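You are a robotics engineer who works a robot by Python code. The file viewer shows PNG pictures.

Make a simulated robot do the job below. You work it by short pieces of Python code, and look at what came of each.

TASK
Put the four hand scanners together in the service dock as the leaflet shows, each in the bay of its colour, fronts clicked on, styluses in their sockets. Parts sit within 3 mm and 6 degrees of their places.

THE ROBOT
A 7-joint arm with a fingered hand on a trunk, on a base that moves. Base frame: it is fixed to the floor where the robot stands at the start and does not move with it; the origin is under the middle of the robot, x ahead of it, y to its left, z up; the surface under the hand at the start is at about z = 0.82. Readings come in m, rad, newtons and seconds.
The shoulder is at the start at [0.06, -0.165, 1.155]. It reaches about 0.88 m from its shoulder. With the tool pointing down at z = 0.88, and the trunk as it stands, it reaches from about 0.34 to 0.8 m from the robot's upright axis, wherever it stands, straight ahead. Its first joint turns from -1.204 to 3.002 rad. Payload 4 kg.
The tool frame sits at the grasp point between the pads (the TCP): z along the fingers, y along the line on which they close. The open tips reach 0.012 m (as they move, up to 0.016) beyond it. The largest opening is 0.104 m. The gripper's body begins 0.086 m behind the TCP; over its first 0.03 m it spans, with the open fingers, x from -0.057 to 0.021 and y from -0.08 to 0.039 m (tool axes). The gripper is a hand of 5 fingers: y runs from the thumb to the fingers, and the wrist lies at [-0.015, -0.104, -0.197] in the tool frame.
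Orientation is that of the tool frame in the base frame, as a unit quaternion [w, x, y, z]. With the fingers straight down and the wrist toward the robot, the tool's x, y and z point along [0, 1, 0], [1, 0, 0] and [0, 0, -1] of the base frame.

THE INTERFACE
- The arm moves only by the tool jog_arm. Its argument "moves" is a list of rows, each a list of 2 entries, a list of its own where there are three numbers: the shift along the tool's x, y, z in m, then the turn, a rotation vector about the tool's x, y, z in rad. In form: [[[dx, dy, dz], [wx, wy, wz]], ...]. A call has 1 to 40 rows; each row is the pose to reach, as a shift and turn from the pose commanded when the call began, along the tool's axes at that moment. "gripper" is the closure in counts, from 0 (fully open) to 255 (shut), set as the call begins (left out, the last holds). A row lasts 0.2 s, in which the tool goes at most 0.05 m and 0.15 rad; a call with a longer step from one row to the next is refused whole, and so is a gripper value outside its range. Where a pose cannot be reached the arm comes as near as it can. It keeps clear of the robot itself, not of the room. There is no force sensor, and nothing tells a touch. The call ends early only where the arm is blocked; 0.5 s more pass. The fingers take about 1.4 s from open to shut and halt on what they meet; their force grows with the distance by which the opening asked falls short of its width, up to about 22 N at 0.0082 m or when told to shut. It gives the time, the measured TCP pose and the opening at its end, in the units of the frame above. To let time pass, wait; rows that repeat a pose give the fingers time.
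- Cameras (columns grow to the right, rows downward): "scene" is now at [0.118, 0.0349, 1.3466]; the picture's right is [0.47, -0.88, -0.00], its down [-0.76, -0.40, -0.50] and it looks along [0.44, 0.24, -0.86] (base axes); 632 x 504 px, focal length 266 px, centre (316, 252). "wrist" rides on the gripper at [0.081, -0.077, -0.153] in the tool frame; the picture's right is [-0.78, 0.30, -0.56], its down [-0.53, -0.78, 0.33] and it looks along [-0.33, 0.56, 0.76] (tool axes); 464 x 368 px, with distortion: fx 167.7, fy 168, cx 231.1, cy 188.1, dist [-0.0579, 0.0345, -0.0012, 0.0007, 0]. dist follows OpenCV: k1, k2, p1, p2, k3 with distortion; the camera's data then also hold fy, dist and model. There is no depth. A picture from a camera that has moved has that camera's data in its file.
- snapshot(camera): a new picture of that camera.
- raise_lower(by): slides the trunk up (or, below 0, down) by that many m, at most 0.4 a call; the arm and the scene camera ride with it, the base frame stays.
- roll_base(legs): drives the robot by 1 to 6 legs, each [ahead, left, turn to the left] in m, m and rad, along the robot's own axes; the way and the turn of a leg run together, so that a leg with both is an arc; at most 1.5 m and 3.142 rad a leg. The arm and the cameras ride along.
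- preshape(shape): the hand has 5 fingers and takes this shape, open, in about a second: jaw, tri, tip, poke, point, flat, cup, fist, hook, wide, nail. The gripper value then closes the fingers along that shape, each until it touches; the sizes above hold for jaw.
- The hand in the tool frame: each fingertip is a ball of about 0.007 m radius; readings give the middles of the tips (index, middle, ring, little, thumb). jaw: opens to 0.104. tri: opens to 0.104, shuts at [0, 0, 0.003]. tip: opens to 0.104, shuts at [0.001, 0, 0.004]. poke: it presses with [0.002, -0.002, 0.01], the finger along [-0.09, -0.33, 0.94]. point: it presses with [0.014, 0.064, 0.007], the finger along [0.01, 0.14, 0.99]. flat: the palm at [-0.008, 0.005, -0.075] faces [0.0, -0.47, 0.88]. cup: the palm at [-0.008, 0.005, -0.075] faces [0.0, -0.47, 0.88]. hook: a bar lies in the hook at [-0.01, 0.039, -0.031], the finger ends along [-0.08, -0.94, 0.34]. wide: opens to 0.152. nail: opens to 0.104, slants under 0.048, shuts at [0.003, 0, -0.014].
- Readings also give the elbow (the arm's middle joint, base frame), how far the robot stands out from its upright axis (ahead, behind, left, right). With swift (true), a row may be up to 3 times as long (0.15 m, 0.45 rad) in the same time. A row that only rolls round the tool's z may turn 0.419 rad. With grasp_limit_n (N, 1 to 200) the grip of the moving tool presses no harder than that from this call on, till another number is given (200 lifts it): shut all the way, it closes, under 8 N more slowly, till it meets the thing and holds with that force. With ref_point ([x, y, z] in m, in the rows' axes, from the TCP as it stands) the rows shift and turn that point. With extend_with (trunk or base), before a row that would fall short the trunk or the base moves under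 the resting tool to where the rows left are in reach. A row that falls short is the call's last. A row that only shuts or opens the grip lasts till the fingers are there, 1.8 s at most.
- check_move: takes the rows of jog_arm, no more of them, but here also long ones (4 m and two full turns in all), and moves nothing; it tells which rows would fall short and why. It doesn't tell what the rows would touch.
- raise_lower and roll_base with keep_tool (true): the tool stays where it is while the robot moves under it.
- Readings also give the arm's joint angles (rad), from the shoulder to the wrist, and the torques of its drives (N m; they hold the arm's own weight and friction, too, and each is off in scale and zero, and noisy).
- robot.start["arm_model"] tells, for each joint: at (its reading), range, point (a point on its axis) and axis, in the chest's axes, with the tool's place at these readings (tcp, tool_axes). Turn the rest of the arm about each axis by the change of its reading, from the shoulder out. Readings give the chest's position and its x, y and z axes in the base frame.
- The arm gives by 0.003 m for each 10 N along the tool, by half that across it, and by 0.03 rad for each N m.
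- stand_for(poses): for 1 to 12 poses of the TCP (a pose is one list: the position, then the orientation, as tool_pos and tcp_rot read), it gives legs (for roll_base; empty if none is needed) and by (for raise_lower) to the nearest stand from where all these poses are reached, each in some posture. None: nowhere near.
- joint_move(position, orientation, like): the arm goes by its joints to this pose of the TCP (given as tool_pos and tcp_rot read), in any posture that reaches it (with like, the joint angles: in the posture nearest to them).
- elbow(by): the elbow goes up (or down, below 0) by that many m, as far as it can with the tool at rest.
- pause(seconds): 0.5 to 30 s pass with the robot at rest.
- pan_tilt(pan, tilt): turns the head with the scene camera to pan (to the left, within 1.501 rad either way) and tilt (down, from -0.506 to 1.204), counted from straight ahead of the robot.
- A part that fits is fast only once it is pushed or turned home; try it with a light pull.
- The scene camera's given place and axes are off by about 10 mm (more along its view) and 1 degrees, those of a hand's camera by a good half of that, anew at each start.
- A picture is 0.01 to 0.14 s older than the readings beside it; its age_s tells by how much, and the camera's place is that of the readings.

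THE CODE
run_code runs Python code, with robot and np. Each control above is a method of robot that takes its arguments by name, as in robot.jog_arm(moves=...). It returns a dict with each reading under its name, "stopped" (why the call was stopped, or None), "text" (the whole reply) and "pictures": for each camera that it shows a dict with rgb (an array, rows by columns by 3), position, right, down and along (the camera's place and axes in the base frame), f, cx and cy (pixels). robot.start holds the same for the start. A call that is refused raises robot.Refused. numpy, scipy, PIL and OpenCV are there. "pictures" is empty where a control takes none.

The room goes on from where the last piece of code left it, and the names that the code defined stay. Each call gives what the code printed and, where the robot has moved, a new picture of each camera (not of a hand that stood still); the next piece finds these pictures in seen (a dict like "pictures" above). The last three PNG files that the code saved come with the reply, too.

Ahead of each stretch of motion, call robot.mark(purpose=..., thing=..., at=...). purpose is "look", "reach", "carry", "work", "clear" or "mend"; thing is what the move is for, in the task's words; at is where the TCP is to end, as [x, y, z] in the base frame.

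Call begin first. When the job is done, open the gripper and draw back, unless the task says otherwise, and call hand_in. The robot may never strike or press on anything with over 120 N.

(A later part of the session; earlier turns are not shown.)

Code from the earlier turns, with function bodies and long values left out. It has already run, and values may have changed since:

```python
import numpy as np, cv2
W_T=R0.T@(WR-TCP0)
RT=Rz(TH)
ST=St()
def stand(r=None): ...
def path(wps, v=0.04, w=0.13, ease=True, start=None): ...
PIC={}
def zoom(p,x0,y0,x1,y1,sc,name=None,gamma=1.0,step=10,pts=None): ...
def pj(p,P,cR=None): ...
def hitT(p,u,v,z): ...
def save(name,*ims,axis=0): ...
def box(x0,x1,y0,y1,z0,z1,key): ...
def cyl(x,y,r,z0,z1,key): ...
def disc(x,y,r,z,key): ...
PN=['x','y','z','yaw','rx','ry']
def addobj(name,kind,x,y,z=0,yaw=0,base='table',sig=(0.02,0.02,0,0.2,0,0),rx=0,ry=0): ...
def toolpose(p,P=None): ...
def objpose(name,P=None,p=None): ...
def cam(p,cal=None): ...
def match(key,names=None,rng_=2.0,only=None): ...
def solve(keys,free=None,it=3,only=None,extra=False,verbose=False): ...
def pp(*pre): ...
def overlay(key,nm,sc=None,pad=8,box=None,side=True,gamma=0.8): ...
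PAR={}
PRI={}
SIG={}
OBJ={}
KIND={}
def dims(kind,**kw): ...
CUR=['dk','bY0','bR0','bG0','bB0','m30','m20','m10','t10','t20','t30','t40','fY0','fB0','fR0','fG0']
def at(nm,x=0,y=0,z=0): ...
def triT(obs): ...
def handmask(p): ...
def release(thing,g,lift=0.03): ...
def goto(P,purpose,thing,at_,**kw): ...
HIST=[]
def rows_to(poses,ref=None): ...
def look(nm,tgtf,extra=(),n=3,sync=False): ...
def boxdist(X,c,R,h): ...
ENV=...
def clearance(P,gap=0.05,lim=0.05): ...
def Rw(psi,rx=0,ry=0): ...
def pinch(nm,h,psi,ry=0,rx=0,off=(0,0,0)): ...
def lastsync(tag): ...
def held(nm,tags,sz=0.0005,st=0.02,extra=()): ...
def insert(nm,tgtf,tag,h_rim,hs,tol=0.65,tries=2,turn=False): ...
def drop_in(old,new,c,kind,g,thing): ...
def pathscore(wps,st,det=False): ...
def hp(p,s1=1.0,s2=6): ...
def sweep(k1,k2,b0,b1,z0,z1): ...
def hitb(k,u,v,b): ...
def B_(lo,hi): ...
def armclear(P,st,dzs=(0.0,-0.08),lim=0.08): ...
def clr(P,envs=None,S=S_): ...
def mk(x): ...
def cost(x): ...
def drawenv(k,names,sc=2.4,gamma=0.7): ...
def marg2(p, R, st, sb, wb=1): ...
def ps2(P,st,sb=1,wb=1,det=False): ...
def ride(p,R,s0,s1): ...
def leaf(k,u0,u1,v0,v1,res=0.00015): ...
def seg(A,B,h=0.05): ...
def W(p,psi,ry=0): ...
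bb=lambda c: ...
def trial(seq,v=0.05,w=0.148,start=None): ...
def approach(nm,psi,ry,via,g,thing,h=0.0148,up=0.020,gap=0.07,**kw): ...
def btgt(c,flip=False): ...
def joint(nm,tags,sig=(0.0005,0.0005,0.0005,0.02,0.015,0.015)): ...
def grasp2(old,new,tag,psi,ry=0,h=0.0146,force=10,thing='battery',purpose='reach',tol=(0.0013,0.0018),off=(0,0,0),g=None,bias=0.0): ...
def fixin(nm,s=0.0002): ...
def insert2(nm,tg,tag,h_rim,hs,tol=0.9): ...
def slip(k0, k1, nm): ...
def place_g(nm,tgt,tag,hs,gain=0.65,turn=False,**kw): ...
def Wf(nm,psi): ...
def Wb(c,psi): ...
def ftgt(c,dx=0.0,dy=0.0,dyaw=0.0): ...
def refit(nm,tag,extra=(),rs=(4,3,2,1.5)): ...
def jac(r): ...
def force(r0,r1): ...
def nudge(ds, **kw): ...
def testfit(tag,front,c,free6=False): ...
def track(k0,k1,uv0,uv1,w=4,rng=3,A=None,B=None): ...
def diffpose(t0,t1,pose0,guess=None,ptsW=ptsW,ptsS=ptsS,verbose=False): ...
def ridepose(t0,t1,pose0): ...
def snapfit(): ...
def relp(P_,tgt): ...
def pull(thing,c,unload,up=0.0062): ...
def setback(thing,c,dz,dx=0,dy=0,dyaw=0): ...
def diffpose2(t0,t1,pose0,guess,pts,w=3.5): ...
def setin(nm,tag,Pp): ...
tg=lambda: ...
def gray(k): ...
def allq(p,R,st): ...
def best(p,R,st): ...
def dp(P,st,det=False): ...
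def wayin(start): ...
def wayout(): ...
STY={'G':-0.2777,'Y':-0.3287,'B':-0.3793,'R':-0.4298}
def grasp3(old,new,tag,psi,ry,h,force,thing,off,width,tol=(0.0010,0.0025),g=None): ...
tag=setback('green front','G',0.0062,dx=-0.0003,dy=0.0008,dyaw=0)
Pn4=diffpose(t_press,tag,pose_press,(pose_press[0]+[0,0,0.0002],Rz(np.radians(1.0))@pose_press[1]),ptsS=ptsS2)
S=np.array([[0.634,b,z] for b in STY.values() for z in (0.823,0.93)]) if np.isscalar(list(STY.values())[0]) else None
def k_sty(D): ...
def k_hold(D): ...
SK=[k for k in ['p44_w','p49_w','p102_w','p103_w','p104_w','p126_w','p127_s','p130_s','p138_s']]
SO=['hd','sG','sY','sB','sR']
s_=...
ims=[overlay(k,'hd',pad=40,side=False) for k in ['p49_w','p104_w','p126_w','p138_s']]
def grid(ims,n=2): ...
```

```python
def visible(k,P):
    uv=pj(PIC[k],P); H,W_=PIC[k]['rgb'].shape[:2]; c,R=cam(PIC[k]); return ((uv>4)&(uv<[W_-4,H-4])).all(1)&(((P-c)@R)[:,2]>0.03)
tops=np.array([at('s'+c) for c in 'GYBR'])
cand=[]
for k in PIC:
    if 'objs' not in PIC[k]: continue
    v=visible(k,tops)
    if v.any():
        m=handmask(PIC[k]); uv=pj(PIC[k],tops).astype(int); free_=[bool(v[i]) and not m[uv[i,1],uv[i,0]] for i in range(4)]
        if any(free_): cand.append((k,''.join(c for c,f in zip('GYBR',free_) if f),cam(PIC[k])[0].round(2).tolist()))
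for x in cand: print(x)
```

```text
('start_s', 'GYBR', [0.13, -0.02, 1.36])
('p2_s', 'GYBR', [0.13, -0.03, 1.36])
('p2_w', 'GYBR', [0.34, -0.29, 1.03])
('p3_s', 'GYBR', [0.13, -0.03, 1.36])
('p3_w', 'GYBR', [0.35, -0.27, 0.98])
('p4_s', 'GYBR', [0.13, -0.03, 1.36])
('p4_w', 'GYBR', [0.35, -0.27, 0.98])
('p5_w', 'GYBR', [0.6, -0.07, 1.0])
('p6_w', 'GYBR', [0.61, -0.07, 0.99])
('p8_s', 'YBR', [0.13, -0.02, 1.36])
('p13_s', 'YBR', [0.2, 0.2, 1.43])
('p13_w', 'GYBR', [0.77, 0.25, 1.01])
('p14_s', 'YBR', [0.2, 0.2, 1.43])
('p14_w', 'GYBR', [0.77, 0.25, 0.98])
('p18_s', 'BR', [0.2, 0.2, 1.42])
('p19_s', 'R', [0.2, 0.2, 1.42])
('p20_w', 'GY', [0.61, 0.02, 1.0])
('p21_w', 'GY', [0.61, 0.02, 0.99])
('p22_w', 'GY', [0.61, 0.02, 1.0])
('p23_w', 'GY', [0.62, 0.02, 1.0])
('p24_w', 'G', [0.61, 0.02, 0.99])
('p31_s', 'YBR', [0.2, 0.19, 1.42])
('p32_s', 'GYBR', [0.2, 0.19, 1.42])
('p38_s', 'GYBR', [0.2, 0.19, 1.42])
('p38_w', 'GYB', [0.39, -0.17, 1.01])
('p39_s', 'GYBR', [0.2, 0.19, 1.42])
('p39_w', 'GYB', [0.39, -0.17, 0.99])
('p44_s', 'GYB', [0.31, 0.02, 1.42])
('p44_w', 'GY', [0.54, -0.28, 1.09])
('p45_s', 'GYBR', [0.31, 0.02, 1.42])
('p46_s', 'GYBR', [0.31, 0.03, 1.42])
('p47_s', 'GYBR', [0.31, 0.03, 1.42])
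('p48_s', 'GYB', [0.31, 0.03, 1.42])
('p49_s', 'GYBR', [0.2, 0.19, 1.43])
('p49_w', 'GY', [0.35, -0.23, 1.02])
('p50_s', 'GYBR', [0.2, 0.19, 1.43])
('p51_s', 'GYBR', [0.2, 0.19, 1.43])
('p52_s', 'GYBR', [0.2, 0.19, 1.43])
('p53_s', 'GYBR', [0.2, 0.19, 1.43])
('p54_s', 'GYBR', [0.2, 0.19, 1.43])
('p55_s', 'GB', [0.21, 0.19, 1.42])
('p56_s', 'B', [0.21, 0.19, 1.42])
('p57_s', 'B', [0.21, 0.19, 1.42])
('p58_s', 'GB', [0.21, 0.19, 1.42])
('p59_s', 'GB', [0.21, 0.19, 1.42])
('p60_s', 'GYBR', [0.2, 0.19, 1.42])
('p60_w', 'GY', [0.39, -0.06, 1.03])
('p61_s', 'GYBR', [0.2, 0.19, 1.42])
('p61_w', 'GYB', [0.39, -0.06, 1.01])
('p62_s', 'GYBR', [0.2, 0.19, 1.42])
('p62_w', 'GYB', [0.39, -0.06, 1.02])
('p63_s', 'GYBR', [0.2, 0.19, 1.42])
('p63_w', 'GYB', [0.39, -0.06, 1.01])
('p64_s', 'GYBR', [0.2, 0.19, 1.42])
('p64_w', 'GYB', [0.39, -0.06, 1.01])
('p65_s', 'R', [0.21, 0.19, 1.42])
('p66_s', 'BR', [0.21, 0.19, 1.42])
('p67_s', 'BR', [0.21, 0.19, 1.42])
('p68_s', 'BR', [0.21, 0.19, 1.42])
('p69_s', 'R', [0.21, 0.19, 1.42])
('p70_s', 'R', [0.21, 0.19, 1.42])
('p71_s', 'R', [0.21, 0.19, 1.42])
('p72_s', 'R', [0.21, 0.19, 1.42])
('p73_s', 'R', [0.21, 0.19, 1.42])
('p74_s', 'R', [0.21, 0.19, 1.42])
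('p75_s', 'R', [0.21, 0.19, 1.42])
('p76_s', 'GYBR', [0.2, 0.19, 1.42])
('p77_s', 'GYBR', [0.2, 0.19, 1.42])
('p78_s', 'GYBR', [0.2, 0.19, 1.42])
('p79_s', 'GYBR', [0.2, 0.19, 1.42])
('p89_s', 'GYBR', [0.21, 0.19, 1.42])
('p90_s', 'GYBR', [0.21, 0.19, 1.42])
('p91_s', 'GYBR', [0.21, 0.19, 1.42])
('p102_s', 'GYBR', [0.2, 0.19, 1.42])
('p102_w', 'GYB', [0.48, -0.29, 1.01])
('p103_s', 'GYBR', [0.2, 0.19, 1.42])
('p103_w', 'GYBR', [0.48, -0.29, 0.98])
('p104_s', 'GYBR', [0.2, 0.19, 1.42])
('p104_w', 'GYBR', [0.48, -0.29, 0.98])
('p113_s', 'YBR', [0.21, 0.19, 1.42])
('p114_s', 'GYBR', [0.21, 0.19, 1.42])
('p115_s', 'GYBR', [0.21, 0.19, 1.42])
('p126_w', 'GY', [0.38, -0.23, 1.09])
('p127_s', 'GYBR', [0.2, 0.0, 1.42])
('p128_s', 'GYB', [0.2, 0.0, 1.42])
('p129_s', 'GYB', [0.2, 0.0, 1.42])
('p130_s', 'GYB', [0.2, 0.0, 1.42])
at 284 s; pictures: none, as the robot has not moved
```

```python
SK=['p3_w','p5_w','p6_w','p22_w','p39_w','p49_w','p63_w','p102_w','p103_w','p104_w','p126_w','p4_s','p46_s','p52_s','p90_s','p127_s']
for k in SK: PIC[k]['objs']=[o for o in PIC[k]['objs'] if o not in SO]+SO
for c in 'GYBR':
    for n_,v_ in zip(PN,(0.633,STY[c],0.103,0,0,0)): PAR['s'+c+'.'+n_]=PRI['s'+c+'.'+n_]=v_
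PAR['sY.x']=0.630; PAR['sY.y']=-0.3275
for r_ in (3,3,2.5,2,1.5,1.5):
    for k in SK: match(k,SO,rng_=r_)
    s_=solve(SK,free=SO+['sty','hold']+(SK if r_<2.2 else []),it=2)
print([x for x in s_ if x[1] in SO]); pp(*SO,'sty','hold')
ims=[]
for k in ['p3_w','p6_w','p63_w','p104_w']:
    uv=pj(PIC[k],S); lo=np.maximum(uv.min(0)-12,0); hi=np.minimum(uv.max(0)+12,[463,367]); ims.append(overlay(k,'hd',box=[int(x) for x in (*lo,*hi)],side=False,sc=min(680/(hi[0]-lo[0]),600/(hi[1]-lo[1]))))
save('o.png',grid(ims))
```

```text
[('p3_w', 'hd', 340, 371, 0.09), ('p3_w', 'sG', 149, 189, 0.12), ('p3_w', 'sY', 121, 169, 0.15), ('p3_w', 'sB', 138, 173, 0.55), ('p3_w', 'sR', 95, 157, 0.68), ('p5_w', 'hd', 248, 254, 0.12), ('p5_w', 'sG', 118, 135, 0.14), ('p5_w', 'sY', 94, 124, 0.27), ('p5_w', 'sB', 70, 117, 0.25), ('p5_w', 'sR', 66, 101, 0.29), ('p6_w', 'hd', 251, 258, 0.18), ('p6_w', 'sG', 129, 149, 0.07), ('p6_w', 'sY', 97, 124, 0.17), ('p6_w', 'sB', 74, 111, 0.23), ('p6_w', 'sR', 88, 104, 0.4), ('p22_w', 'hd', 239, 250, 0.18), ('p22_w', 'sG', 124, 148, 0.13), ('p22_w', 'sY', 78, 121, 0.22), ('p22_w', 'sB', 47, 96, 0.35), ('p22_w', 'sR', 42, 82, 0.16), ('p39_w', 'hd', 4, 11, 0.89), ('p39_w', 'sG', 40, 106, 0.54), ('p39_w', 'sY', 56, 69, 0.25), ('p39_w', 'sB', 8, 33, 0.72), ('p49_w', 'hd', 359, 372, 0.15), ('p49_w', 'sG', 95, 125, 0.13), ('p49_w', 'sY', 95, 144, 0.19), ('p49_w', 'sB', 13, 13, 0.22), ('p63_w', 'sG', 44, 62, 0.21), ('p63_w', 'sY', 42, 42, 0.34), ('p63_w', 'sB', 25, 26, 0.18), ('p102_w', 'hd', 273, 285, 0.1), ('p102_w', 'sG', 115, 127, 0.19), ('p102_w', 'sY', 131, 151, 0.14), ('p102_w', 'sB', 43, 64, 0.42), ('p102_w', 'sR', 4, 4, 0.55), ('p103_w', 'hd', 253, 269, 0.13), ('p103_w', 'sG', 141, 154, 0.19), ('p103_w', 'sY', 162, 182, 0.28), ('p103_w', 'sB', 59, 89, 0.87),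 ('p103_w', 'sR', 14, 30, 0.48), ('p104_w', 'hd', 277, 292, 0.11), ('p104_w', 'sG', 140, 156, 0.2), ('p104_w', 'sY', 153, 182, 0.19), ('p104_w', 'sB', 63, 95, 0.96), ('p104_w', 'sR', 13, 27, 1.0), ('p126_w', 'hd', 202, 212, 0.1), ('p126_w', 'sG', 81, 82, 0.1), ('p126_w', 'sY', 126, 144, 0.24), ('p126_w', 'sB', 9, 9, 0.23), ('p4_s', 'hd', 292, 306, 0.1), ('p4_s', 'sG', 102, 102, 0.08), ('p4_s', 'sY', 106, 106, 0.12), ('p4_s', 'sB', 92, 110, 0.16), ('p4_s', 'sR', 110, 117, 0.16), ('p46_s', 'sG', 37, 39, 0.08), ('p46_s', 'sY', 33, 33, 0.22), ('p46_s', 'sB', 40, 44, 0.08), ('p46_s', 'sR', 68, 69, 0.14), ('p52_s', 'hd', 119, 136, 0.1), ('p52_s', 'sG', 91, 91, 0.07), ('p52_s', 'sY', 71, 80, 0.18), ('p52_s', 'sB', 89, 96, 0.08), ('p52_s', 'sR', 80, 92, 0.13), ('p90_s', 'hd', 149, 175, 0.11), ('p90_s', 'sG', 61, 61, 0.07), ('p90_s', 'sY', 79, 101, 0.13), ('p90_s', 'sB', 96, 104, 0.11), ('p90_s', 'sR', 80, 89, 0.17), ('p127_s', 'hd', 235, 274, 0.15), ('p127_s', 'sG', 84, 84, 0.05), ('p127_s', 'sY', 78, 82, 0.5), ('p127_s', 'sB', 69, 80, 0.13), ('p127_s', 'sR', 66, 68, 0.15)]
hd: x=632.58(0.04) y=-352.63(0.04) yaw=-0.42(0.03)
sG: x=633.36(0.07) y=-278.00(0.05) z=102.75(0.12) rx=0.03(0.07) ry=0.20(0.11)
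sY: x=632.26(0.13) y=-327.85(0.08) z=103.88(0.10) rx=0.14(0.11) ry=0.42(0.17)
sB: x=631.16(0.16) y=-376.01(0.17) z=104.40(0.14) rx=-1.82(0.21) ry=-1.08(0.22)
sR: x=631.84(0.15) y=-426.01(0.23) z=102.02(0.23) rx=-1.39(0.35) ry=0.04(0.25)
sty: r=5.57(0.01) L=98.00(0.00)
hold: W=40.26(0.07) L=199.76(0.14) T=3.88(0.04) p=49.82(0.03) r=11.59(0.02) H=30.21(0.06) hr=6.80(0.08)
at 284 s; pictures: o.png
```

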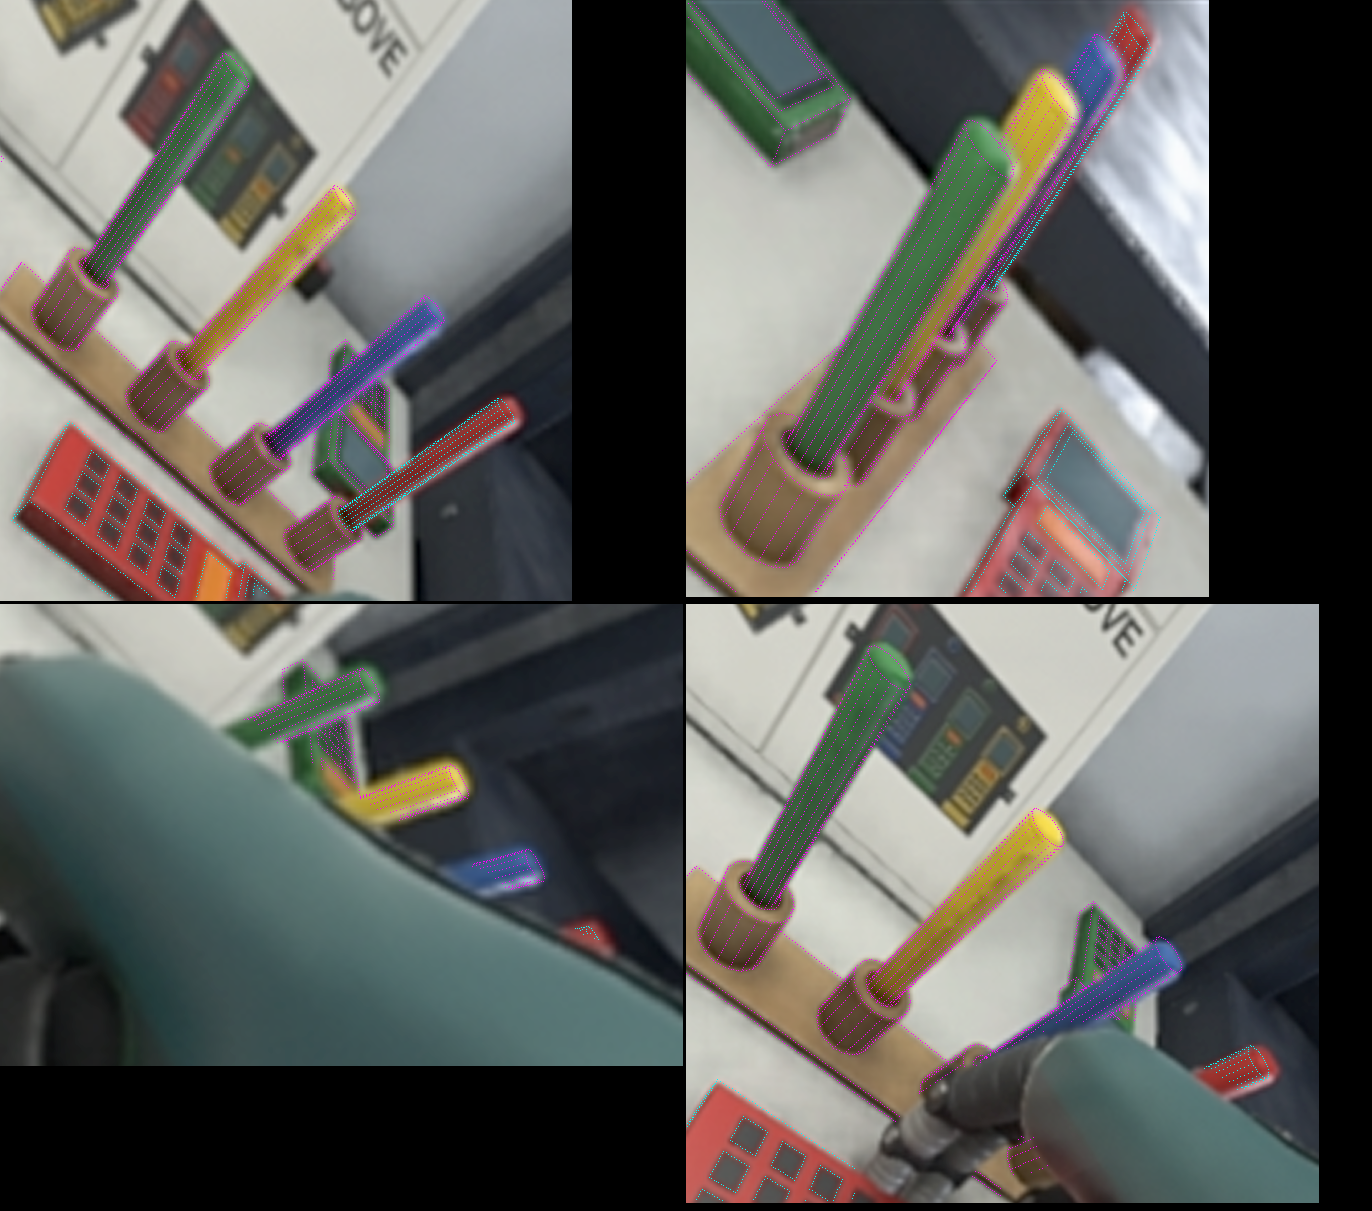

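```python
for i,c in enumerate('GYBR'):
    t=at('hd',0,(1.5-i)*PAR['hold.p'],0)
    for n_,v_,s_ in zip(PN,(t[0],t[1],0.1036,0,0,0),(0.001,0.001,0.0004,0,0.01,0.01)): PAR['s'+c+'.'+n_]=PRI['s'+c+'.'+n_]=v_; SIG['s'+c+'.'+n_]=s_
dims('sty',r=(5.55,0.05),L=(99.6,0.001)); PAR['sty.L']=PRI['sty.L']=0.0996
SOCK={c:at('dk',PAR['dock.sx'],k*PAR['dock.p'],PAR['dock.T']+PAR['dock.sh']) for c,k in zip('RBGY',(1.5,0.5,-0.5,-1.5))}
print({c:at('s'+c).round(4) for c in 'GYBR'},SOCK)
st=stand()
for nm,p in [('pick'+c,at('s'+c)-[0,0,0.01]) for c in 'RBGY']+[('sock'+c,SOCK[c]+[0,0,0.08]) for c in 'RBGY']:
    print(nm,[(ps,best(p,Rw(ps,0,0),st)[0]) for ps in range(-20,131,15)])
for ps in (20,55,95): print(ps,best(SOCK['R']+[0,0,0.08],Rw(ps,0,0),st),best(SOCK['Y']+[0,0,0.08],Rw(ps,0,0),st),best(at('sR'),Rw(ps,0,0),st))
```

```text
{'G': array([ 0.6331, -0.2779,  0.9265]), 'Y': array([ 0.6328, -0.3277,  0.9265]), 'B': array([ 0.6324, -0.3775,  0.9265]), 'R': array([ 0.632 , -0.4274,  0.9265])} {'R': array([0.5984, 0.1312, 0.8593]), 'B': array([0.5978, 0.0416, 0.8593]), 'G': array([ 0.5972, -0.0481,  0.8593]), 'Y': array([ 0.5965, -0.1377,  0.8593])}
pickR [(-20, 0.75), (-5, 0.73), (10, 0.75), (25, 0.69), (40, 0.75), (55, 0.75), (70, 0.58), (85, 0.38), (100, 0.16), (115, -9), (130, -9)]
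pickB [(-20, 0.72), (-5, 0.75), (10, 0.75), (25, 0.78), (40, 0.7), (55, 0.8), (70, 0.69), (85, 0.57), (100, 0.44), (115, 0.32), (130, 0.23)]
pickG [(-20, 0.54), (-5, 0.57), (10, 0.64), (25, 0.73), (40, 0.83), (55, 0.87), (70, 0.82), (85, 0.7), (100, 0.6), (115, 0.49), (130, 0.4)]
pickY [(-20, 0.62), (-5, 0.66), (10, 0.74), (25, 0.8), (40, 0.79), (55, 0.82), (70, 0.78), (85, 0.65), (100, 0.53), (115, 0.43), (130, 0.33)]
sockR [(-20, 0.49), (-5, 0.55), (10, 0.51), (25, 0.5), (40, 0.53), (55, 0.58), (70, 0.67), (85, 0.77), (100, 0.88), (115, 0.84), (130, 0.74)]
sockB [(-20, 0.44), (-5, 0.39), (10, 0.37), (25, 0.38), (40, 0.42), (55, 0.5), (70, 0.59), (85, 0.69), (100, 0.8), (115, 0.82), (130, 0.69)]
sockG [(-20, 0.32), (-5, 0.29), (10, 0.3), (25, 0.33), (40, 0.4), (55, 0.48), (70, 0.58), (85, 0.69), (100, 0.8), (115, 0.73), (130, 0.63)]
sockY [(-20, 0.28), (-5, 0.28), (10, 0.31), (25, 0.37), (40, 0.45), (55, 0.55), (70, 0.65), (85, 0.76), (100, 0.77), (115, 0.66), (130, 0.57)]
20 (0.5, array([ 1.76,  0.61, -2.06,  2.01,  0.84, -1.07,  1.59])) (0.35, array([ 1.85,  1.49, -2.14,  2.16,  0.95, -0.81,  0.82])) (0.76, array([ 1.4 ,  1.7 , -1.72,  1.43,  2.01, -0.69, -0.61]))
55 (0.58, array([ 1.68,  0.76, -1.97,  1.93,  1.12, -0.69,  0.7 ])) (0.55, array([ 0.92,  1.49, -1.14,  1.96,  1.64, -0.77, -0.34])) (0.74, array([ 0.07,  1.43, -0.15,  1.07,  2.12, -1.24, -1.35]))
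95 (0.84, array([ 1.49,  0.75, -1.7 ,  1.67,  1.87, -0.84, -0.66])) (0.82, array([ 1.06,  1.32, -1.2 ,  1.68,  2.04, -1.18, -1.22])) (0.26, array([ 1.55,  1.2 , -2.09,  0.56,  2.58, -1.65, -2.18]))
at 284 s; pictures: none, as the robot has not moved
```

```python
ENV.pop('styli',None)
def envsty(c,top): ENV['sty'+c]=(np.array([top[0],top[1],(top[2]+0.823)/2]),np.eye(3),np.array([0.006,0.006,(top[2]-0.823)/2]))
for c in 'GYBR': envsty(c,at('s'+c))
def spinch(c,d=0.012): return at('s'+c,0,0,-d)+[0,0,0.0038]
lastsync(tag); p0=ST.cmd[0].copy(); G=spinch('R')
wps=[(p0[0]+0.003,p0[1],p0[2]+0.03,89,0,22),(0.525,-0.10,0.935,82,0,15),(0.585,-0.29,0.975,65,0,4),(G[0]-0.003,G[1]+0.008,0.968,55,0,0),(G[0],G[1],G[2]+0.028,55,0,0)]
P=path(wps,v=0.045,w=0.145); clearance(P,0.066); armclear(P,stand()); print(len(P), dp(P,stand()))
r=robot.check_move(moves=rows_to(P)); print(r['text'][:200])
assert 'every row is in reach' in r['text']
release('green front',101)
d_,e_=relp(Pn4,ftgt('G'))
addobj('fG','front',0,0,PAR['fY.z'],0,'bG',(0.0005,0.0005,0.0005,0.01,0.005,0.005)); print(OBJ['fY'],[PAR['fY.'+n] for n in PN])
CUR[:]=['dk','bY','bR','bG','bB','fY','fB','fR','fG','hd','sG','sY','sB','sR']
goto(P,'reach','red stylus',G)
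tag=look(None,None,extra=['sR'])
save('o.png',overlay(tag+'_w','hd',pad=30),overlay(tag+'_s','dk'))
```

```text
clearance {'styG': (0.038, 8, [-0.01, 0.04, 0.0]), 'styY': (0.036, 9, [-0.01, 0.04, 0.0]), 'shelfUp': (-0.024, 11, [-0.01, -0.1, -0.2]), 'styB': (0.013, 12, [0.01, 0.04, 0.0]), 'styR': (0.028, 12, [0.0, -0.04, 0.0])}
  arm {'shelfUp': (-0.021, 11, 13, [0.28, -0.43, 1.15])} margin 0.64
13 0.64
every row is in reach
fingertips at the last pose, as now bent (base frame): [[0.758, -0.094, 0.943], [0.762, -0.123, 1.006], [0.778, -0.128, 1.013], [0.789, -0.131, 1.018], [0.748, -0.151, 0.944]]
t 285.8 tcp [ 0.4995 -0.0443  0.8584] yaw 89.00 zaxis [-0.385   0.0064] gap 0.0629 stopped None
   q [ 1.19  1.17 -1.64  1.77  2.14 -1.   -0.92] elbow [ 0.382 -0.365  1.158] stand [ 0.081  0.038 13.911  1.219]
   tips [[-0.0004, 0.0387, 0.0041], [-0.0092, -0.0044, -0.0483], [-0.0254, -0.007, -0.0576], [-0.0359, -0.0075, -0.0628], [-0.0001, -0.039, 0.0028]]
  vs place d [-0.13 -0.47  2.07] rot [-0.14 -1.17  1.25]
{'kind': 'front', 'base': 'bY'} [np.float64(-0.0002067791453223778), np.float64(8.857367057584162e-05), np.float64(0.001883873409638435), np.float64(-0.011806888858772869), np.float64(-0.004549621816693635), np.float64(-0.0029171542209847547)]
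t 288.9 tcp [ 0.6325 -0.4289  0.9467] yaw 55.11 zaxis [-0.0017  0.001 ] gap 0.063 stopped None
   q [ 1.24  1.56 -1.47  1.09  2.33 -1.17 -1.39] elbow [ 0.282 -0.426  1.212] stand [ 0.08   0.038 13.911  1.218]
p139 tool [ 0.6321 -0.4283  0.9465] yaw 55.09 z [-0.0019  0.0017]  minus cmd [ 0.1 -1.   0.2] rot [0.1  0.11 0.09]
[('w', 'dk', 768, 823, 0.18), ('w', 'sR', 60, 70, 0.09), ('s', 'dk', 1081, 1107, 0.13), ('s', 'sR', 73, 75, 0.22)]
p139_w: d0=0.28(0.15) d1=0.80(0.09) d2=-0.22(0.15) d3=-0.06(0.02) d4=-0.03(0.02) d5=-0.01(0.01)
p139_s: d0=0.18(0.25) d1=0.41(0.26) d2=0.18(0.21) d3=0.05(0.02) d4=-0.01(0.03) d5=-0.06(0.01)
sR: x=631.70(0.27) y=-427.54(0.14) z=103.49(0.35) rx=-0.46(0.25) ry=-0.26(0.41)
at 289 s; pictures: scene, wrist, o.png
```

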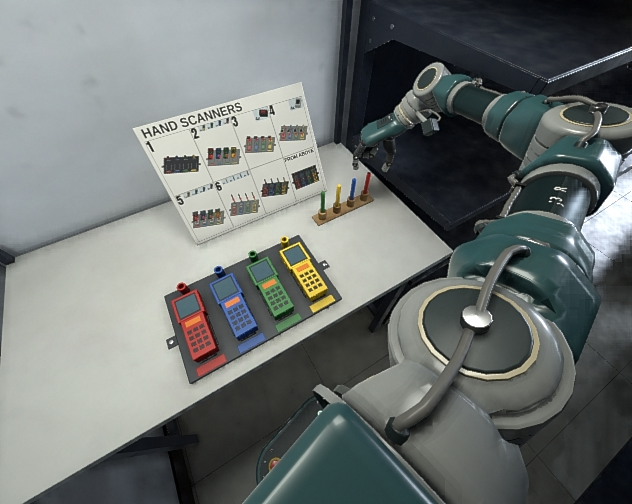

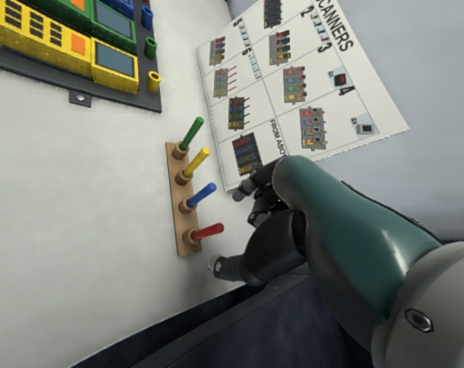

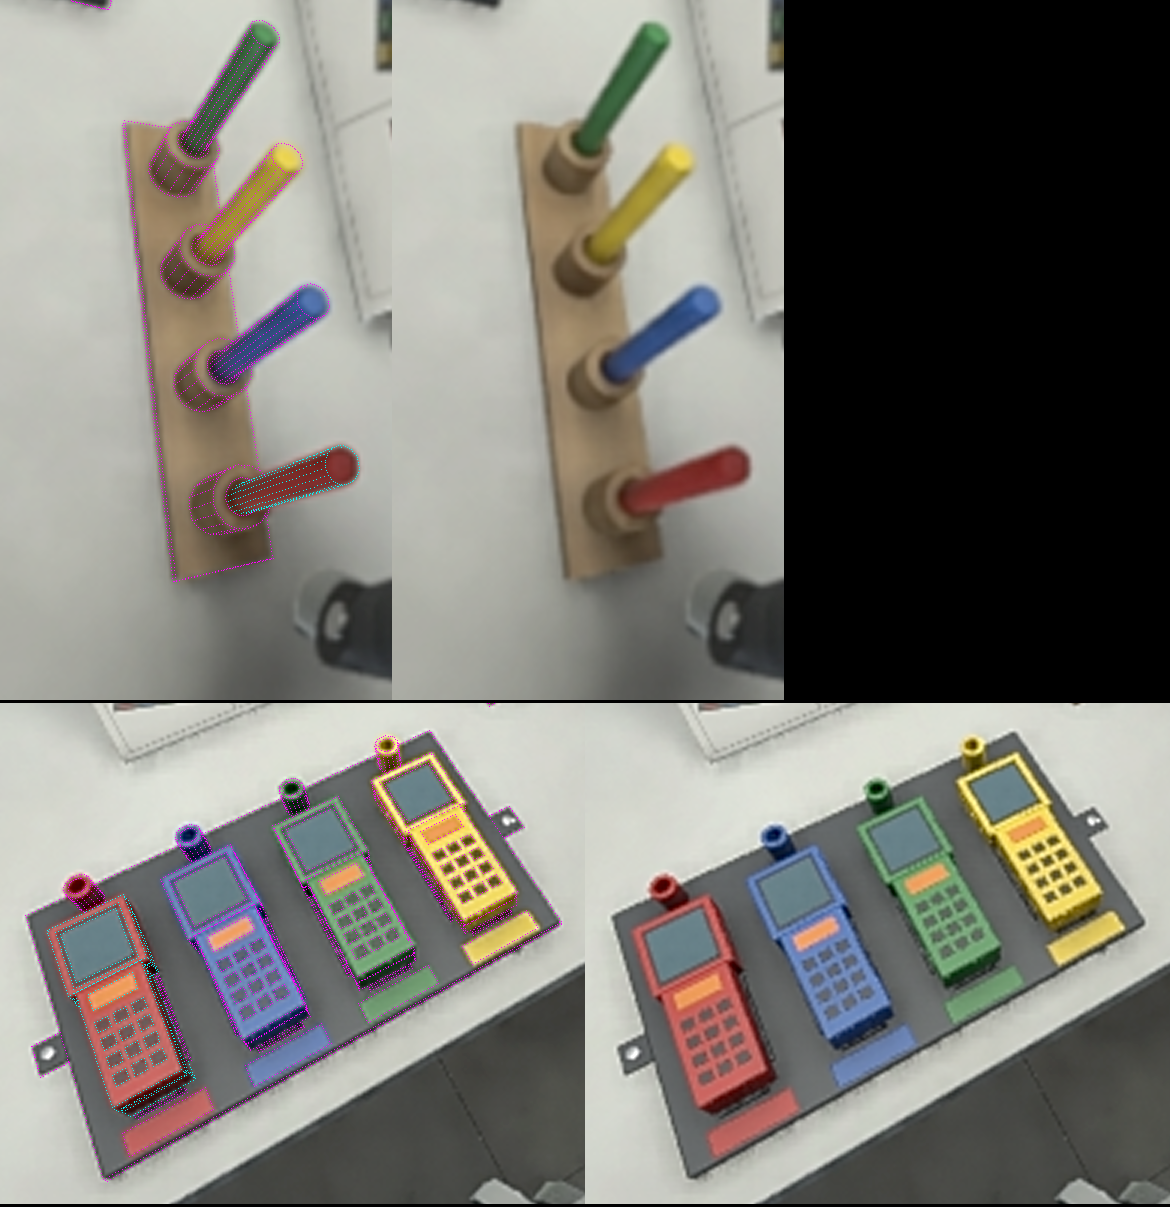

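```python
W0=ST.cmd[0]+ST.cmd[1]@W_T; print('wrist',W0.round(3), 'torques',np.round(ST.r['joint torques'],2))
im=drawenv('p139_s',['shelfUp','gusset','upright'],sc=2.4)
u,v=pj(PIC['p139_s'],W0); cv2.circle(im,(int(u*2.4),int(v*2.4)),4,(0,255,255),-1)
save('o.png',im[:520,760:],zoom(PIC['p139_s'],340,0,632,200,4.5,gamma=0.55))
```

```text
wrist [ 0.584 -0.522  1.144] torques [ 7.96  6.79  6.87 -0.78  0.57  0.23  0.07]
at 289 s; pictures: o.png
```

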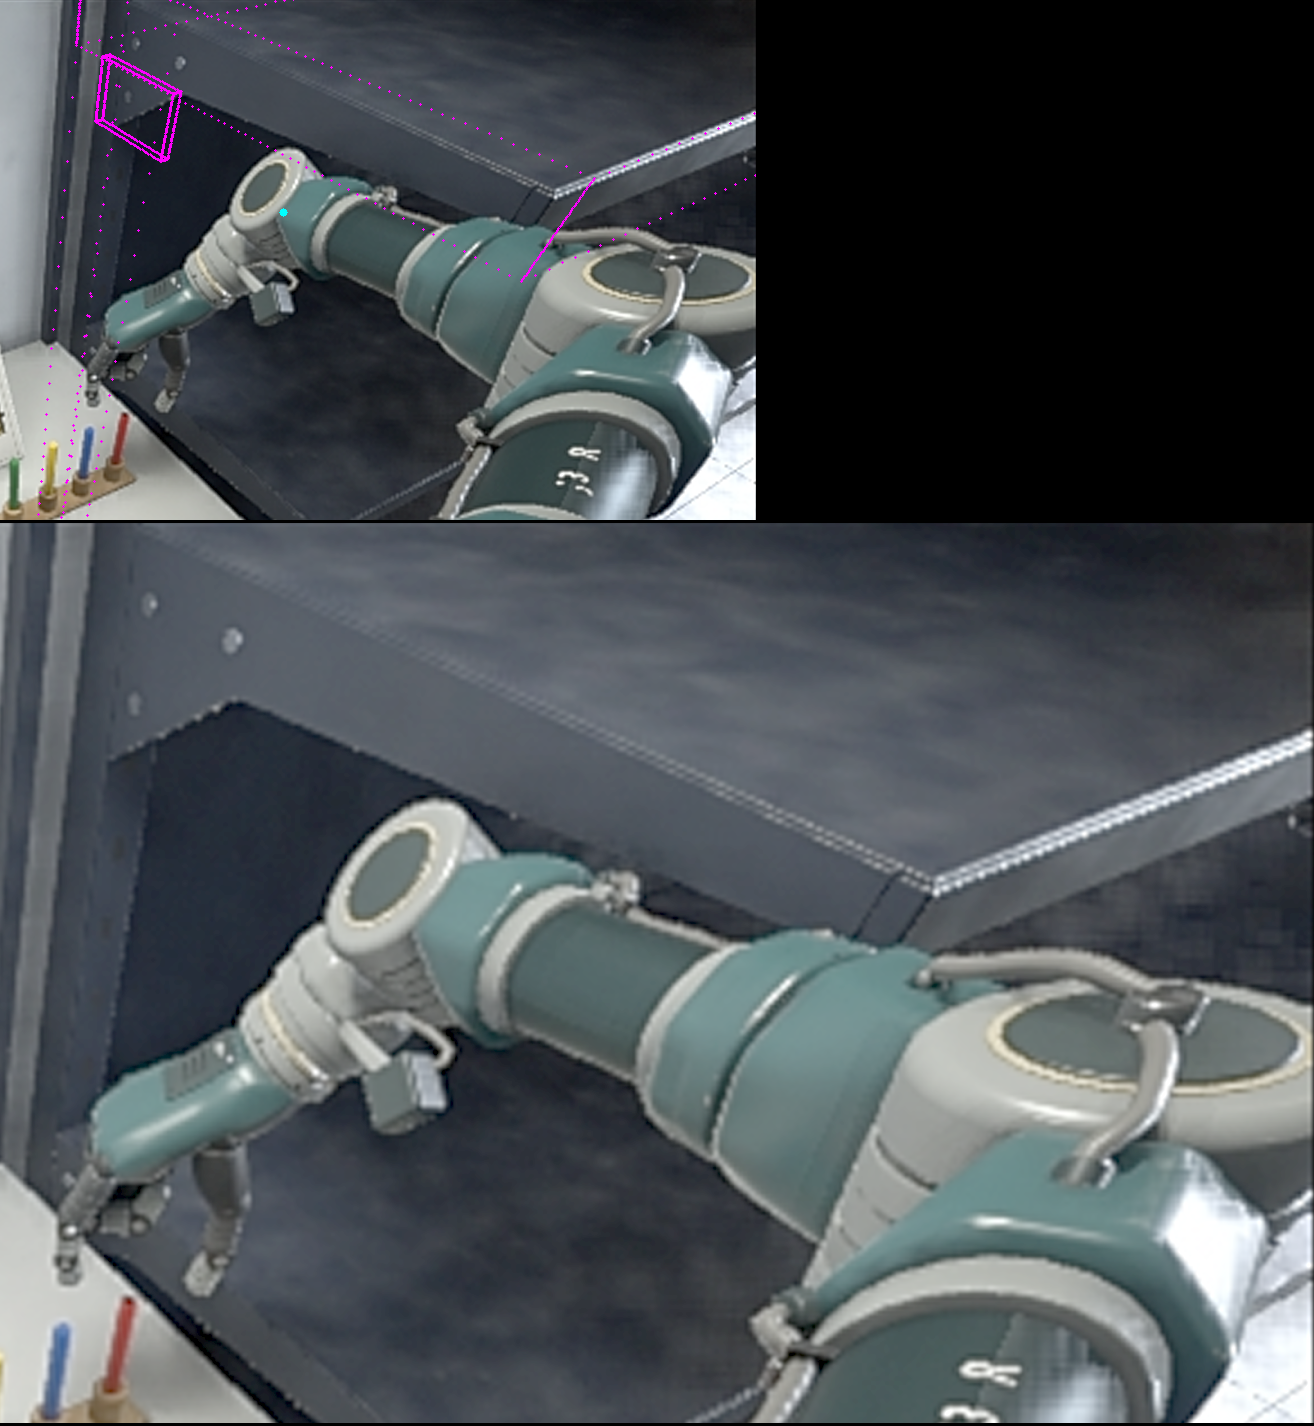

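```python
X0=np.array([[0.43,-0.56,1.235],[0.78,-0.55,1.168],[0.88,-0.55,1.2]])
for k in PIC:
    if 'objs' in PIC[k] and visible(k,X0).sum()>=2: print(k,cam(PIC[k])[0].round(2),visible(k,X0).astype(int),end=' | ')
```

```text
start_w [0.34 0.18 1.39] [1 1 1] | p9_s [ 0.13 -0.02  1.43] [0 1 1] | p10_s [0.2  0.19 1.43] [0 1 1] | p11_s [0.2  0.19 1.43] [0 1 1] | p12_s [0.2  0.19 1.42] [0 1 1] | p13_s [0.2  0.2  1.43] [0 1 1] | p14_s [0.2  0.2  1.43] [0 1 1] | p15_s [0.2  0.19 1.43] [0 1 1] | p16_s [0.2  0.19 1.43] [0 1 1] | p17_s [0.2  0.2  1.43] [0 1 1] | p18_s [0.2  0.2  1.42] [0 1 1] | p19_s [0.2  0.2  1.42] [0 1 1] | p20_s [0.2  0.19 1.42] [0 1 1] | p21_s [0.2  0.19 1.42] [0 1 1] | p22_s [0.2  0.19 1.42] [0 1 1] | p23_s [0.2  0.19 1.42] [0 1 1] | p24_s [0.2  0.19 1.42] [0 1 1] | p25_s [0.2  0.19 1.42] [0 1 1] | p26_s [0.2  0.19 1.42] [0 1 1] | p27_s [0.2  0.19 1.42] [0 1 1] | p28_s [0.2  0.19 1.42] [0 1 1] | p29_s [0.2  0.19 1.42] [0 1 1] | p30_s [0.2  0.19 1.42] [0 1 1] | p31_s [0.2  0.19 1.42] [0 1 1] | p32_s [0.2  0.19 1.42] [0 1 1] | p33_s [0.2  0.19 1.42] [0 1 1] | p34_s [0.2  0.19 1.42] [0 1 1] | p35_s [0.2  0.19 1.42] [0 1 1] | p36_s [0.2  0.19 1.42] [0 1 1] | p37_s [0.2  0.19 1.42] [0 1 1] | p38_s [0.2  0.19 1.42] [0 1 1] | p39_s [0.2  0.19 1.42] [0 1 1] | p40_s [0.2  0.19 1.42] [0 1 1] | p41_s [0.2  0.19 1.42] [0 1 1] | p42_s [0.2  0.19 1.42] [0 1 1] | p43_s [0.2  0.19 1.42] [0 1 1] | p44_s [0.31 0.02 1.42] [0 1 1] | p45_s [0.31 0.02 1.42] [0 1 1] | p46_s [0.31 0.03 1.42] [0 1 1] | p47_s [0.31 0.03 1.42] [0 1 1] | p48_s [0.31 0.03 1.42] [0 1 1] | p49_s [0.2  0.19 1.43] [0 1 1] | p50_s [0.2  0.19 1.43] [0 1 1] | p51_s [0.2  0.19 1.43] [0 1 1] | p52_s [0.21 0.19 1.43] [0 1 1] | p53_s [0.2  0.19 1.43] [0 1 1] | p54_s [0.2  0.19 1.43] [0 1 1] | p55_s [0.21 0.19 1.42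] [0 1 1] | p56_s [0.21 0.19 1.42] [0 1 1] | p57_s [0.21 0.19 1.42] [0 1 1] | p58_s [0.21 0.19 1.42] [0 1 1] | p59_s [0.21 0.19 1.42] [0 1 1] | p60_s [0.2  0.19 1.42] [0 1 1] | p61_s [0.2  0.19 1.42] [0 1 1] | p62_s [0.2  0.19 1.42] [0 1 1] | p63_s [0.2  0.19 1.42] [0 1 1] | p64_s [0.2  0.19 1.42] [0 1 1] | p65_s [0.21 0.19 1.42] [0 1 1] | p66_s [0.21 0.19 1.42] [0 1 1] | p67_s [0.21 0.19 1.42] [0 1 1] | p68_s [0.21 0.19 1.42] [0 1 1] | p69_s [0.21 0.19 1.42] [0 1 1] | p70_s [0.21 0.19 1.42] [0 1 1] | p71_s [0.21 0.19 1.42] [0 1 1] | p72_s [0.21 0.19 1.42] [0 1 1] | p73_s [0.21 0.19 1.42] [0 1 1] | p74_s [0.21 0.19 1.42] [0 1 1] | p75_s [0.21 0.19 1.42] [0 1 1] | p76_s [0.2  0.19 1.42] [0 1 1] | p77_s [0.2  0.19 1.42] [0 1 1] | p78_s [0.2  0.19 1.42] [0 1 1] | p79_s [0.2  0.19 1.42] [0 1 1] | p80_s [0.21 0.19 1.42] [0 1 1] | p81_s [0.21 0.19 1.42] [0 1 1] | p82_s [0.21 0.19 1.42] [0 1 1] | p83_s [0.21 0.19 1.42] [0 1 1] | p84_s [0.21 0.19 1.42] [0 1 1] | p85_s [0.21 0.19 1.42] [0 1 1] | p86_s [0.21 0.19 1.42] [0 1 1] | p87_s [0.21 0.19 1.42] [0 1 1] | p88_s [0.21 0.19 1.42] [0 1 1] | p89_s [0.21 0.19 1.42] [0 1 1] | p90_s [0.21 0.19 1.42] [0 1 1] | p91_s [0.21 0.19 1.42] [0 1 1] | p92_s [0.2  0.19 1.42] [0 1 1] | p93_s [0.2  0.19 1.42] [0 1 1] | p94_s [0.2  0.19 1.42] [0 1 1] | p95_s [0.2  0.19 1.42] [0 1 1] | p96_s [0.2  0.19 1.42] [0 1 1] | p97_s [0.21 0.19 1.42] [0 1 1] | p98_s [0.21 0.19 1.42] [0 1 1] | p99_s [0.2  0.19 1.42] [0 1 1] | p100_s [0.2  0.19 1.42] [0 1 1] | p101_s [0.2  0.19 1.42] [0 1 1] | p102_s [0.2  0.19 1.42] [0 1 1] | p103_s [0.2  0.19 1.42] [0 1 1] | p104_s [0.2  0.19 1.42] [0 1 1] | p105_s [0.21 0.19 1.42] [0 1 1] | p106_s [0.21 0.19 1.42] [0 1 1] | p107_s [0.21 0.19 1.42] [0 1 1] | p108_s [0.21 0.19 1.42] [0 1 1] | p109_s [0.2  0.19 1.42] [0 1 1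] | p110_s [0.21 0.19 1.42] [0 1 1] | p111_s [0.21 0.19 1.42] [0 1 1] | p112_s [0.21 0.19 1.42] [0 1 1] | p113_s [0.21 0.19 1.42] [0 1 1] | p114_s [0.21 0.19 1.42] [0 1 1] | p115_s [0.21 0.19 1.42] [0 1 1] | p116_s [0.21 0.19 1.42] [0 1 1] | p117_s [0.21 0.19 1.42] [0 1 1] | p118_s [0.2  0.19 1.42] [0 1 1] | p119_s [0.21 0.19 1.42] [0 1 1] | p120_s [0.21 0.19 1.42] [0 1 1] | p121_s [0.21 0.19 1.42] [0 1 1] | p122_s [0.2  0.19 1.42] [0 1 1] | p123_s [0.21 0.19 1.42] [0 1 1] | p124_s [0.21 0.19 1.42] [0 1 1] | p125_s [0.21 0.19 1.42] [0 1 1] | p126_s [0.2  0.   1.42] [1 1 1] | p127_s [0.2  0.   1.42] [1 1 1] | p128_s [0.2  0.   1.42] [1 1 1] | p129_s [0.2  0.   1.42] [1 1 1] | p130_s [0.2  0.   1.42] [1 1 1] | p131_s [0.2  0.   1.42] [1 1 1] | p132_s [0.2  0.   1.42] [1 1 1] | p133_s [0.2  0.   1.42] [1 1 1] | p134_s [0.2  0.   1.42] [1 1 1] | p135_s [0.2  0.   1.42] [1 1 1] | p136_s [0.2  0.   1.42] [1 1 1] | p137_s [0.2  0.   1.42] [1 1 1] | p138_s [0.2  0.   1.42] [1 1 1] | p139_s [0.2  0.   1.42] [1 1 1] |
at 289 s; pictures: none, as the robot has not moved
```

```python
ims=[];BX={}
for k in ['start_w','p46_s','p52_s','p135_s']:
    u,v=pj(PIC[k],np.array([0.80,-0.55,1.19])); x0=int(max(0,u-60)); y0=int(max(0,v-50)); BX[k]=(x0,y0)
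    im=zoom(PIC[k],x0,y0,x0+140,y0+110,5,gamma=0.5); ims.append(im)
print(BX); save('o.png',grid(ims))
```

```text
{'start_w': (277, 81), 'p46_s': (548, 29), 'p52_s': (452, 0), 'p135_s': (325, 0)}
at 289 s; pictures: o.png
```

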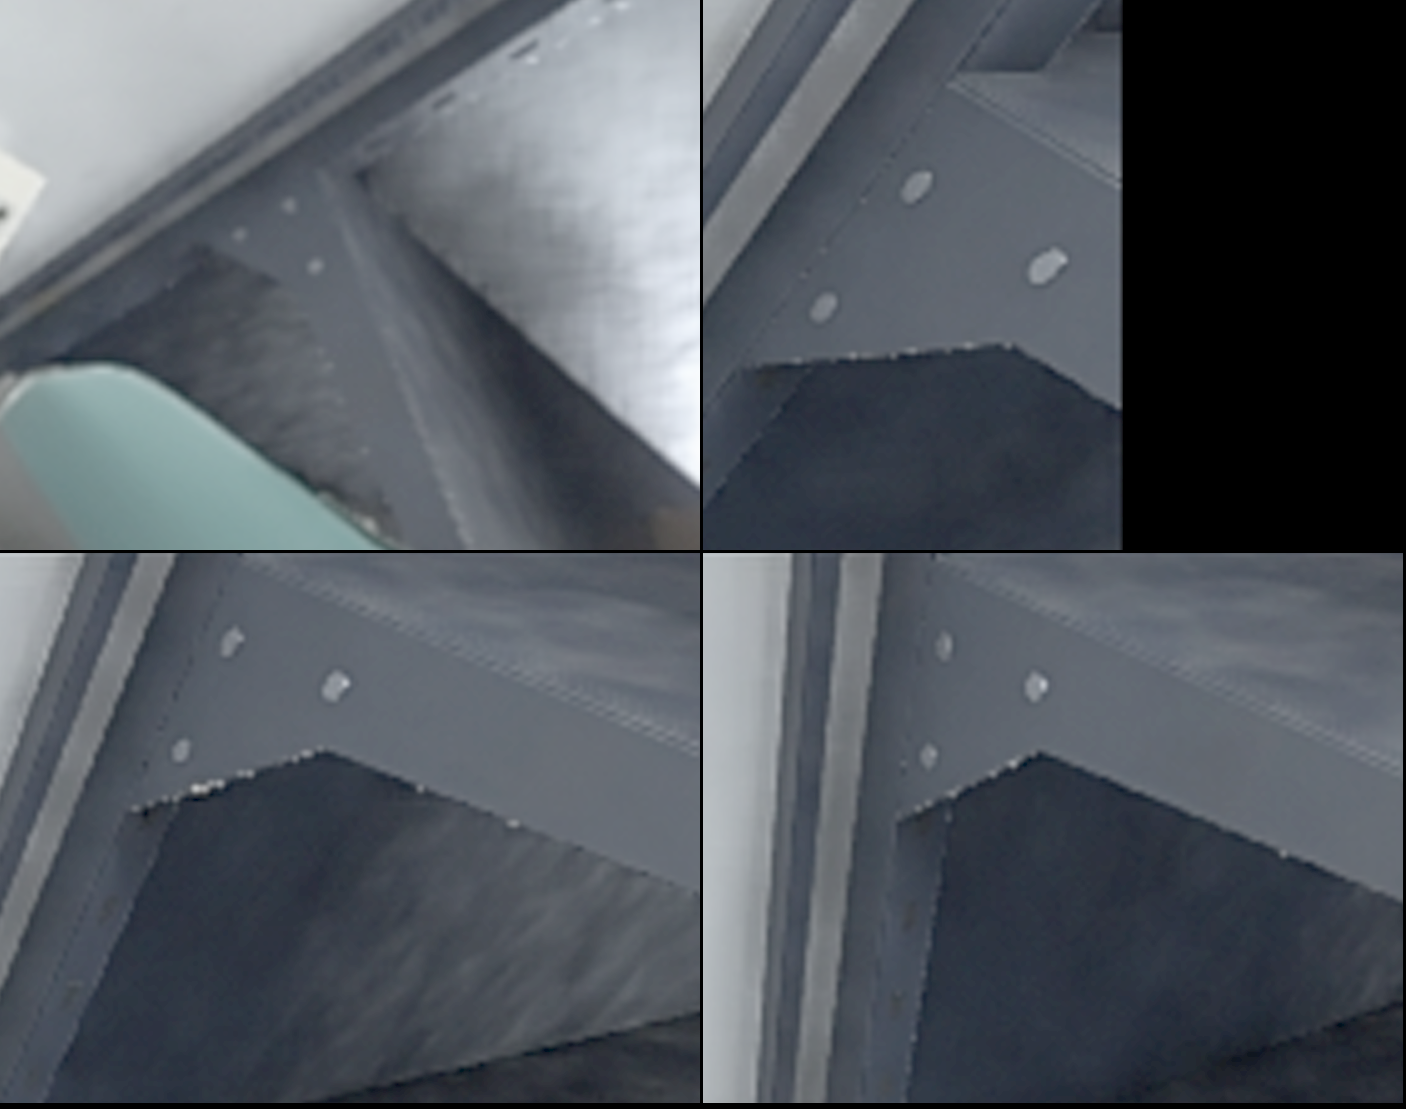

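```python
OFF={'start_w':(0,0),'p46_s':(703,0),'p52_s':(0,553),'p135_s':(703,553)}
def px(k,x,y): return (k,BX[k][0]+(x-OFF[k][0])/5,BX[k][1]+(y-OFF[k][1])/5)
for nm,pts in {'bolt1':[(315,265),(1046,267),(336,686),(1036,686)],'bolt2':[(289,205),(917,186),(231,643),(944,646)],'bolt3':[(239,234),(824,306),(181,750),(929,756)],'vertex':[(282,285),(1015,346),(327,750),(1042,753)]}.items():
    o=[px(k,*p_) for k,p_ in zip(OFF,pts)]
    print(nm,[np.round(x,4) for x in triT(o)],[np.round(x,4) for x in triT(o[1:])])
# beam edges, assuming level
Xv=triT([px(k,*p_) for k,p_ in zip(list(OFF)[1:],[(1015,346),(327,750),(1042,753)])])[0]
for k,u,v in [px('p135_s',1400,901),px('p52_s',697,896),('p139_s',340+780/4.5,(930-523)/4.5)]: print('lower edge',hitT(PIC[k],u,v,Xv[2]).round(4))
for z in (1.22,1.228,1.235): print('corner',hitT(PIC['p139_s'],547.8,81.1,z).round(3),hitT(PIC['p135_s'],*px('p135_s',1400,775)[1:],z).round(3))
for p,R in HIST[-1]['path'][-5:]: print('wrist',(p+R@W_T).round(3))
```

```text
bolt1 [array([ 0.7899, -0.5591,  1.1908]), array([0.0013, 0.0011, 0.0011, 0.0006])] [array([ 0.7881, -0.5573,  1.1912]), array([0.0009, 0.0007, 0.001 ])]
bolt2 [array([ 0.8555, -0.5544,  1.1906]), array([0.0005, 0.0008, 0.0008, 0.0009])] [array([ 0.857 , -0.5559,  1.1898]), array([0.0007, 0.0007, 0.0011])]
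bolt3 [array([ 0.861 , -0.5595,  1.1434]), array([0.0007, 0.0008, 0.0006, 0.0007])] [array([ 0.8626, -0.5611,  1.1425]), array([0.0006, 0.0003, 0.0008])]
vertex [array([ 0.8022, -0.5871,  1.1565]), array([0.0035, 0.0023, 0.0041, 0.0025])] [array([ 0.776, -0.558,  1.169]), array([0.0007, 0.0005, 0.0003])]
lower edge [ 0.5775 -0.5862  1.169 ]
lower edge [ 0.5961 -0.59    1.169 ]
lower edge [ 0.4673 -0.597   1.169 ]
corner [ 0.405 -0.549  1.22 ] [ 0.575 -0.549  1.22 ]
corner [ 0.397 -0.527  1.228] [ 0.56  -0.527  1.228]
corner [ 0.39  -0.508  1.235] [ 0.547 -0.508  1.235]
wrist [ 0.723 -0.014  1.17 ]
wrist [ 0.741 -0.044  1.169]
wrist [ 0.761 -0.072  1.167]
wrist [ 0.776 -0.09   1.156]
wrist [ 0.779 -0.093  1.142]
at 289 s; pictures: none, as the robot has not moved
```

```python
p,R=toolpose(PIC['p139_w']); Wc=p+R@W_T; El=RT.T@np.array(ST.r['elbow']); fa=(Wc-El)/np.linalg.norm(Wc-El); ha=R@np.array([0,0.47,0.883])
ax=np.cross(fa,ha); ax/=np.linalg.norm(ax); ax*=np.sign(ax[2]); print('axis6',ax.round(2),'forearm',fa.round(2),'hand',ha.round(2))
def housing(Wc,ax,r,h,n=60):
    e1=np.cross(ax,[0,0,1.]); e1/=np.linalg.norm(e1); e2=np.cross(ax,e1); th=np.linspace(0,2*np.pi,n)
    return np.concatenate([Wc+ax*s_+r*(np.cos(th)[:,None]*e1+np.sin(th)[:,None]*e2) for s_ in np.linspace(-h,h,9)])
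ims=[]
for r_,h_ in ((0.034,0.038),(0.038,0.042)):
    X=housing(Wc,ax,r_,h_); X=np.r_[X[:60],X[-60:]]; im=zoom(PIC['p139_s'],390,40,490,130,7,gamma=0.6)
    for u,v in pj(PIC['p139_s'],X): cv2.circle(im,(int((u-390)*7),int((v-40)*7)),1,(255,0,255),-1)
    ims.append(im)
save('o.png',grid(ims))
beam=(np.array([0.67,-0.558-0.2,1.199]),np.eye(3),np.array([0.27,0.2,0.020]))
for p,R in P[-5:]:
    Wc=p+R@W_T; print(Wc.round(3),[round(float(boxdist(housing(Wc,ax,r_,h_),*beam).min()),4) for r_,h_ in ((0.034,0.038),(0.038,0.042))])
```

```text
axis6 [0.36 0.81 0.46] forearm [ 0.93 -0.29 -0.21] hand [ 0.27  0.39 -0.88]
[ 0.569 -0.426  1.171] [0.0812, 0.0756]
[ 0.572 -0.461  1.17 ] [0.0467, 0.0411]
[ 0.577 -0.495  1.168] [0.0129, 0.0073]
[ 0.583 -0.518  1.157] [0.0051, 0.0022]
[ 0.584 -0.522  1.144] [0.0153, 0.0115]
at 289 s; pictures: o.png
```

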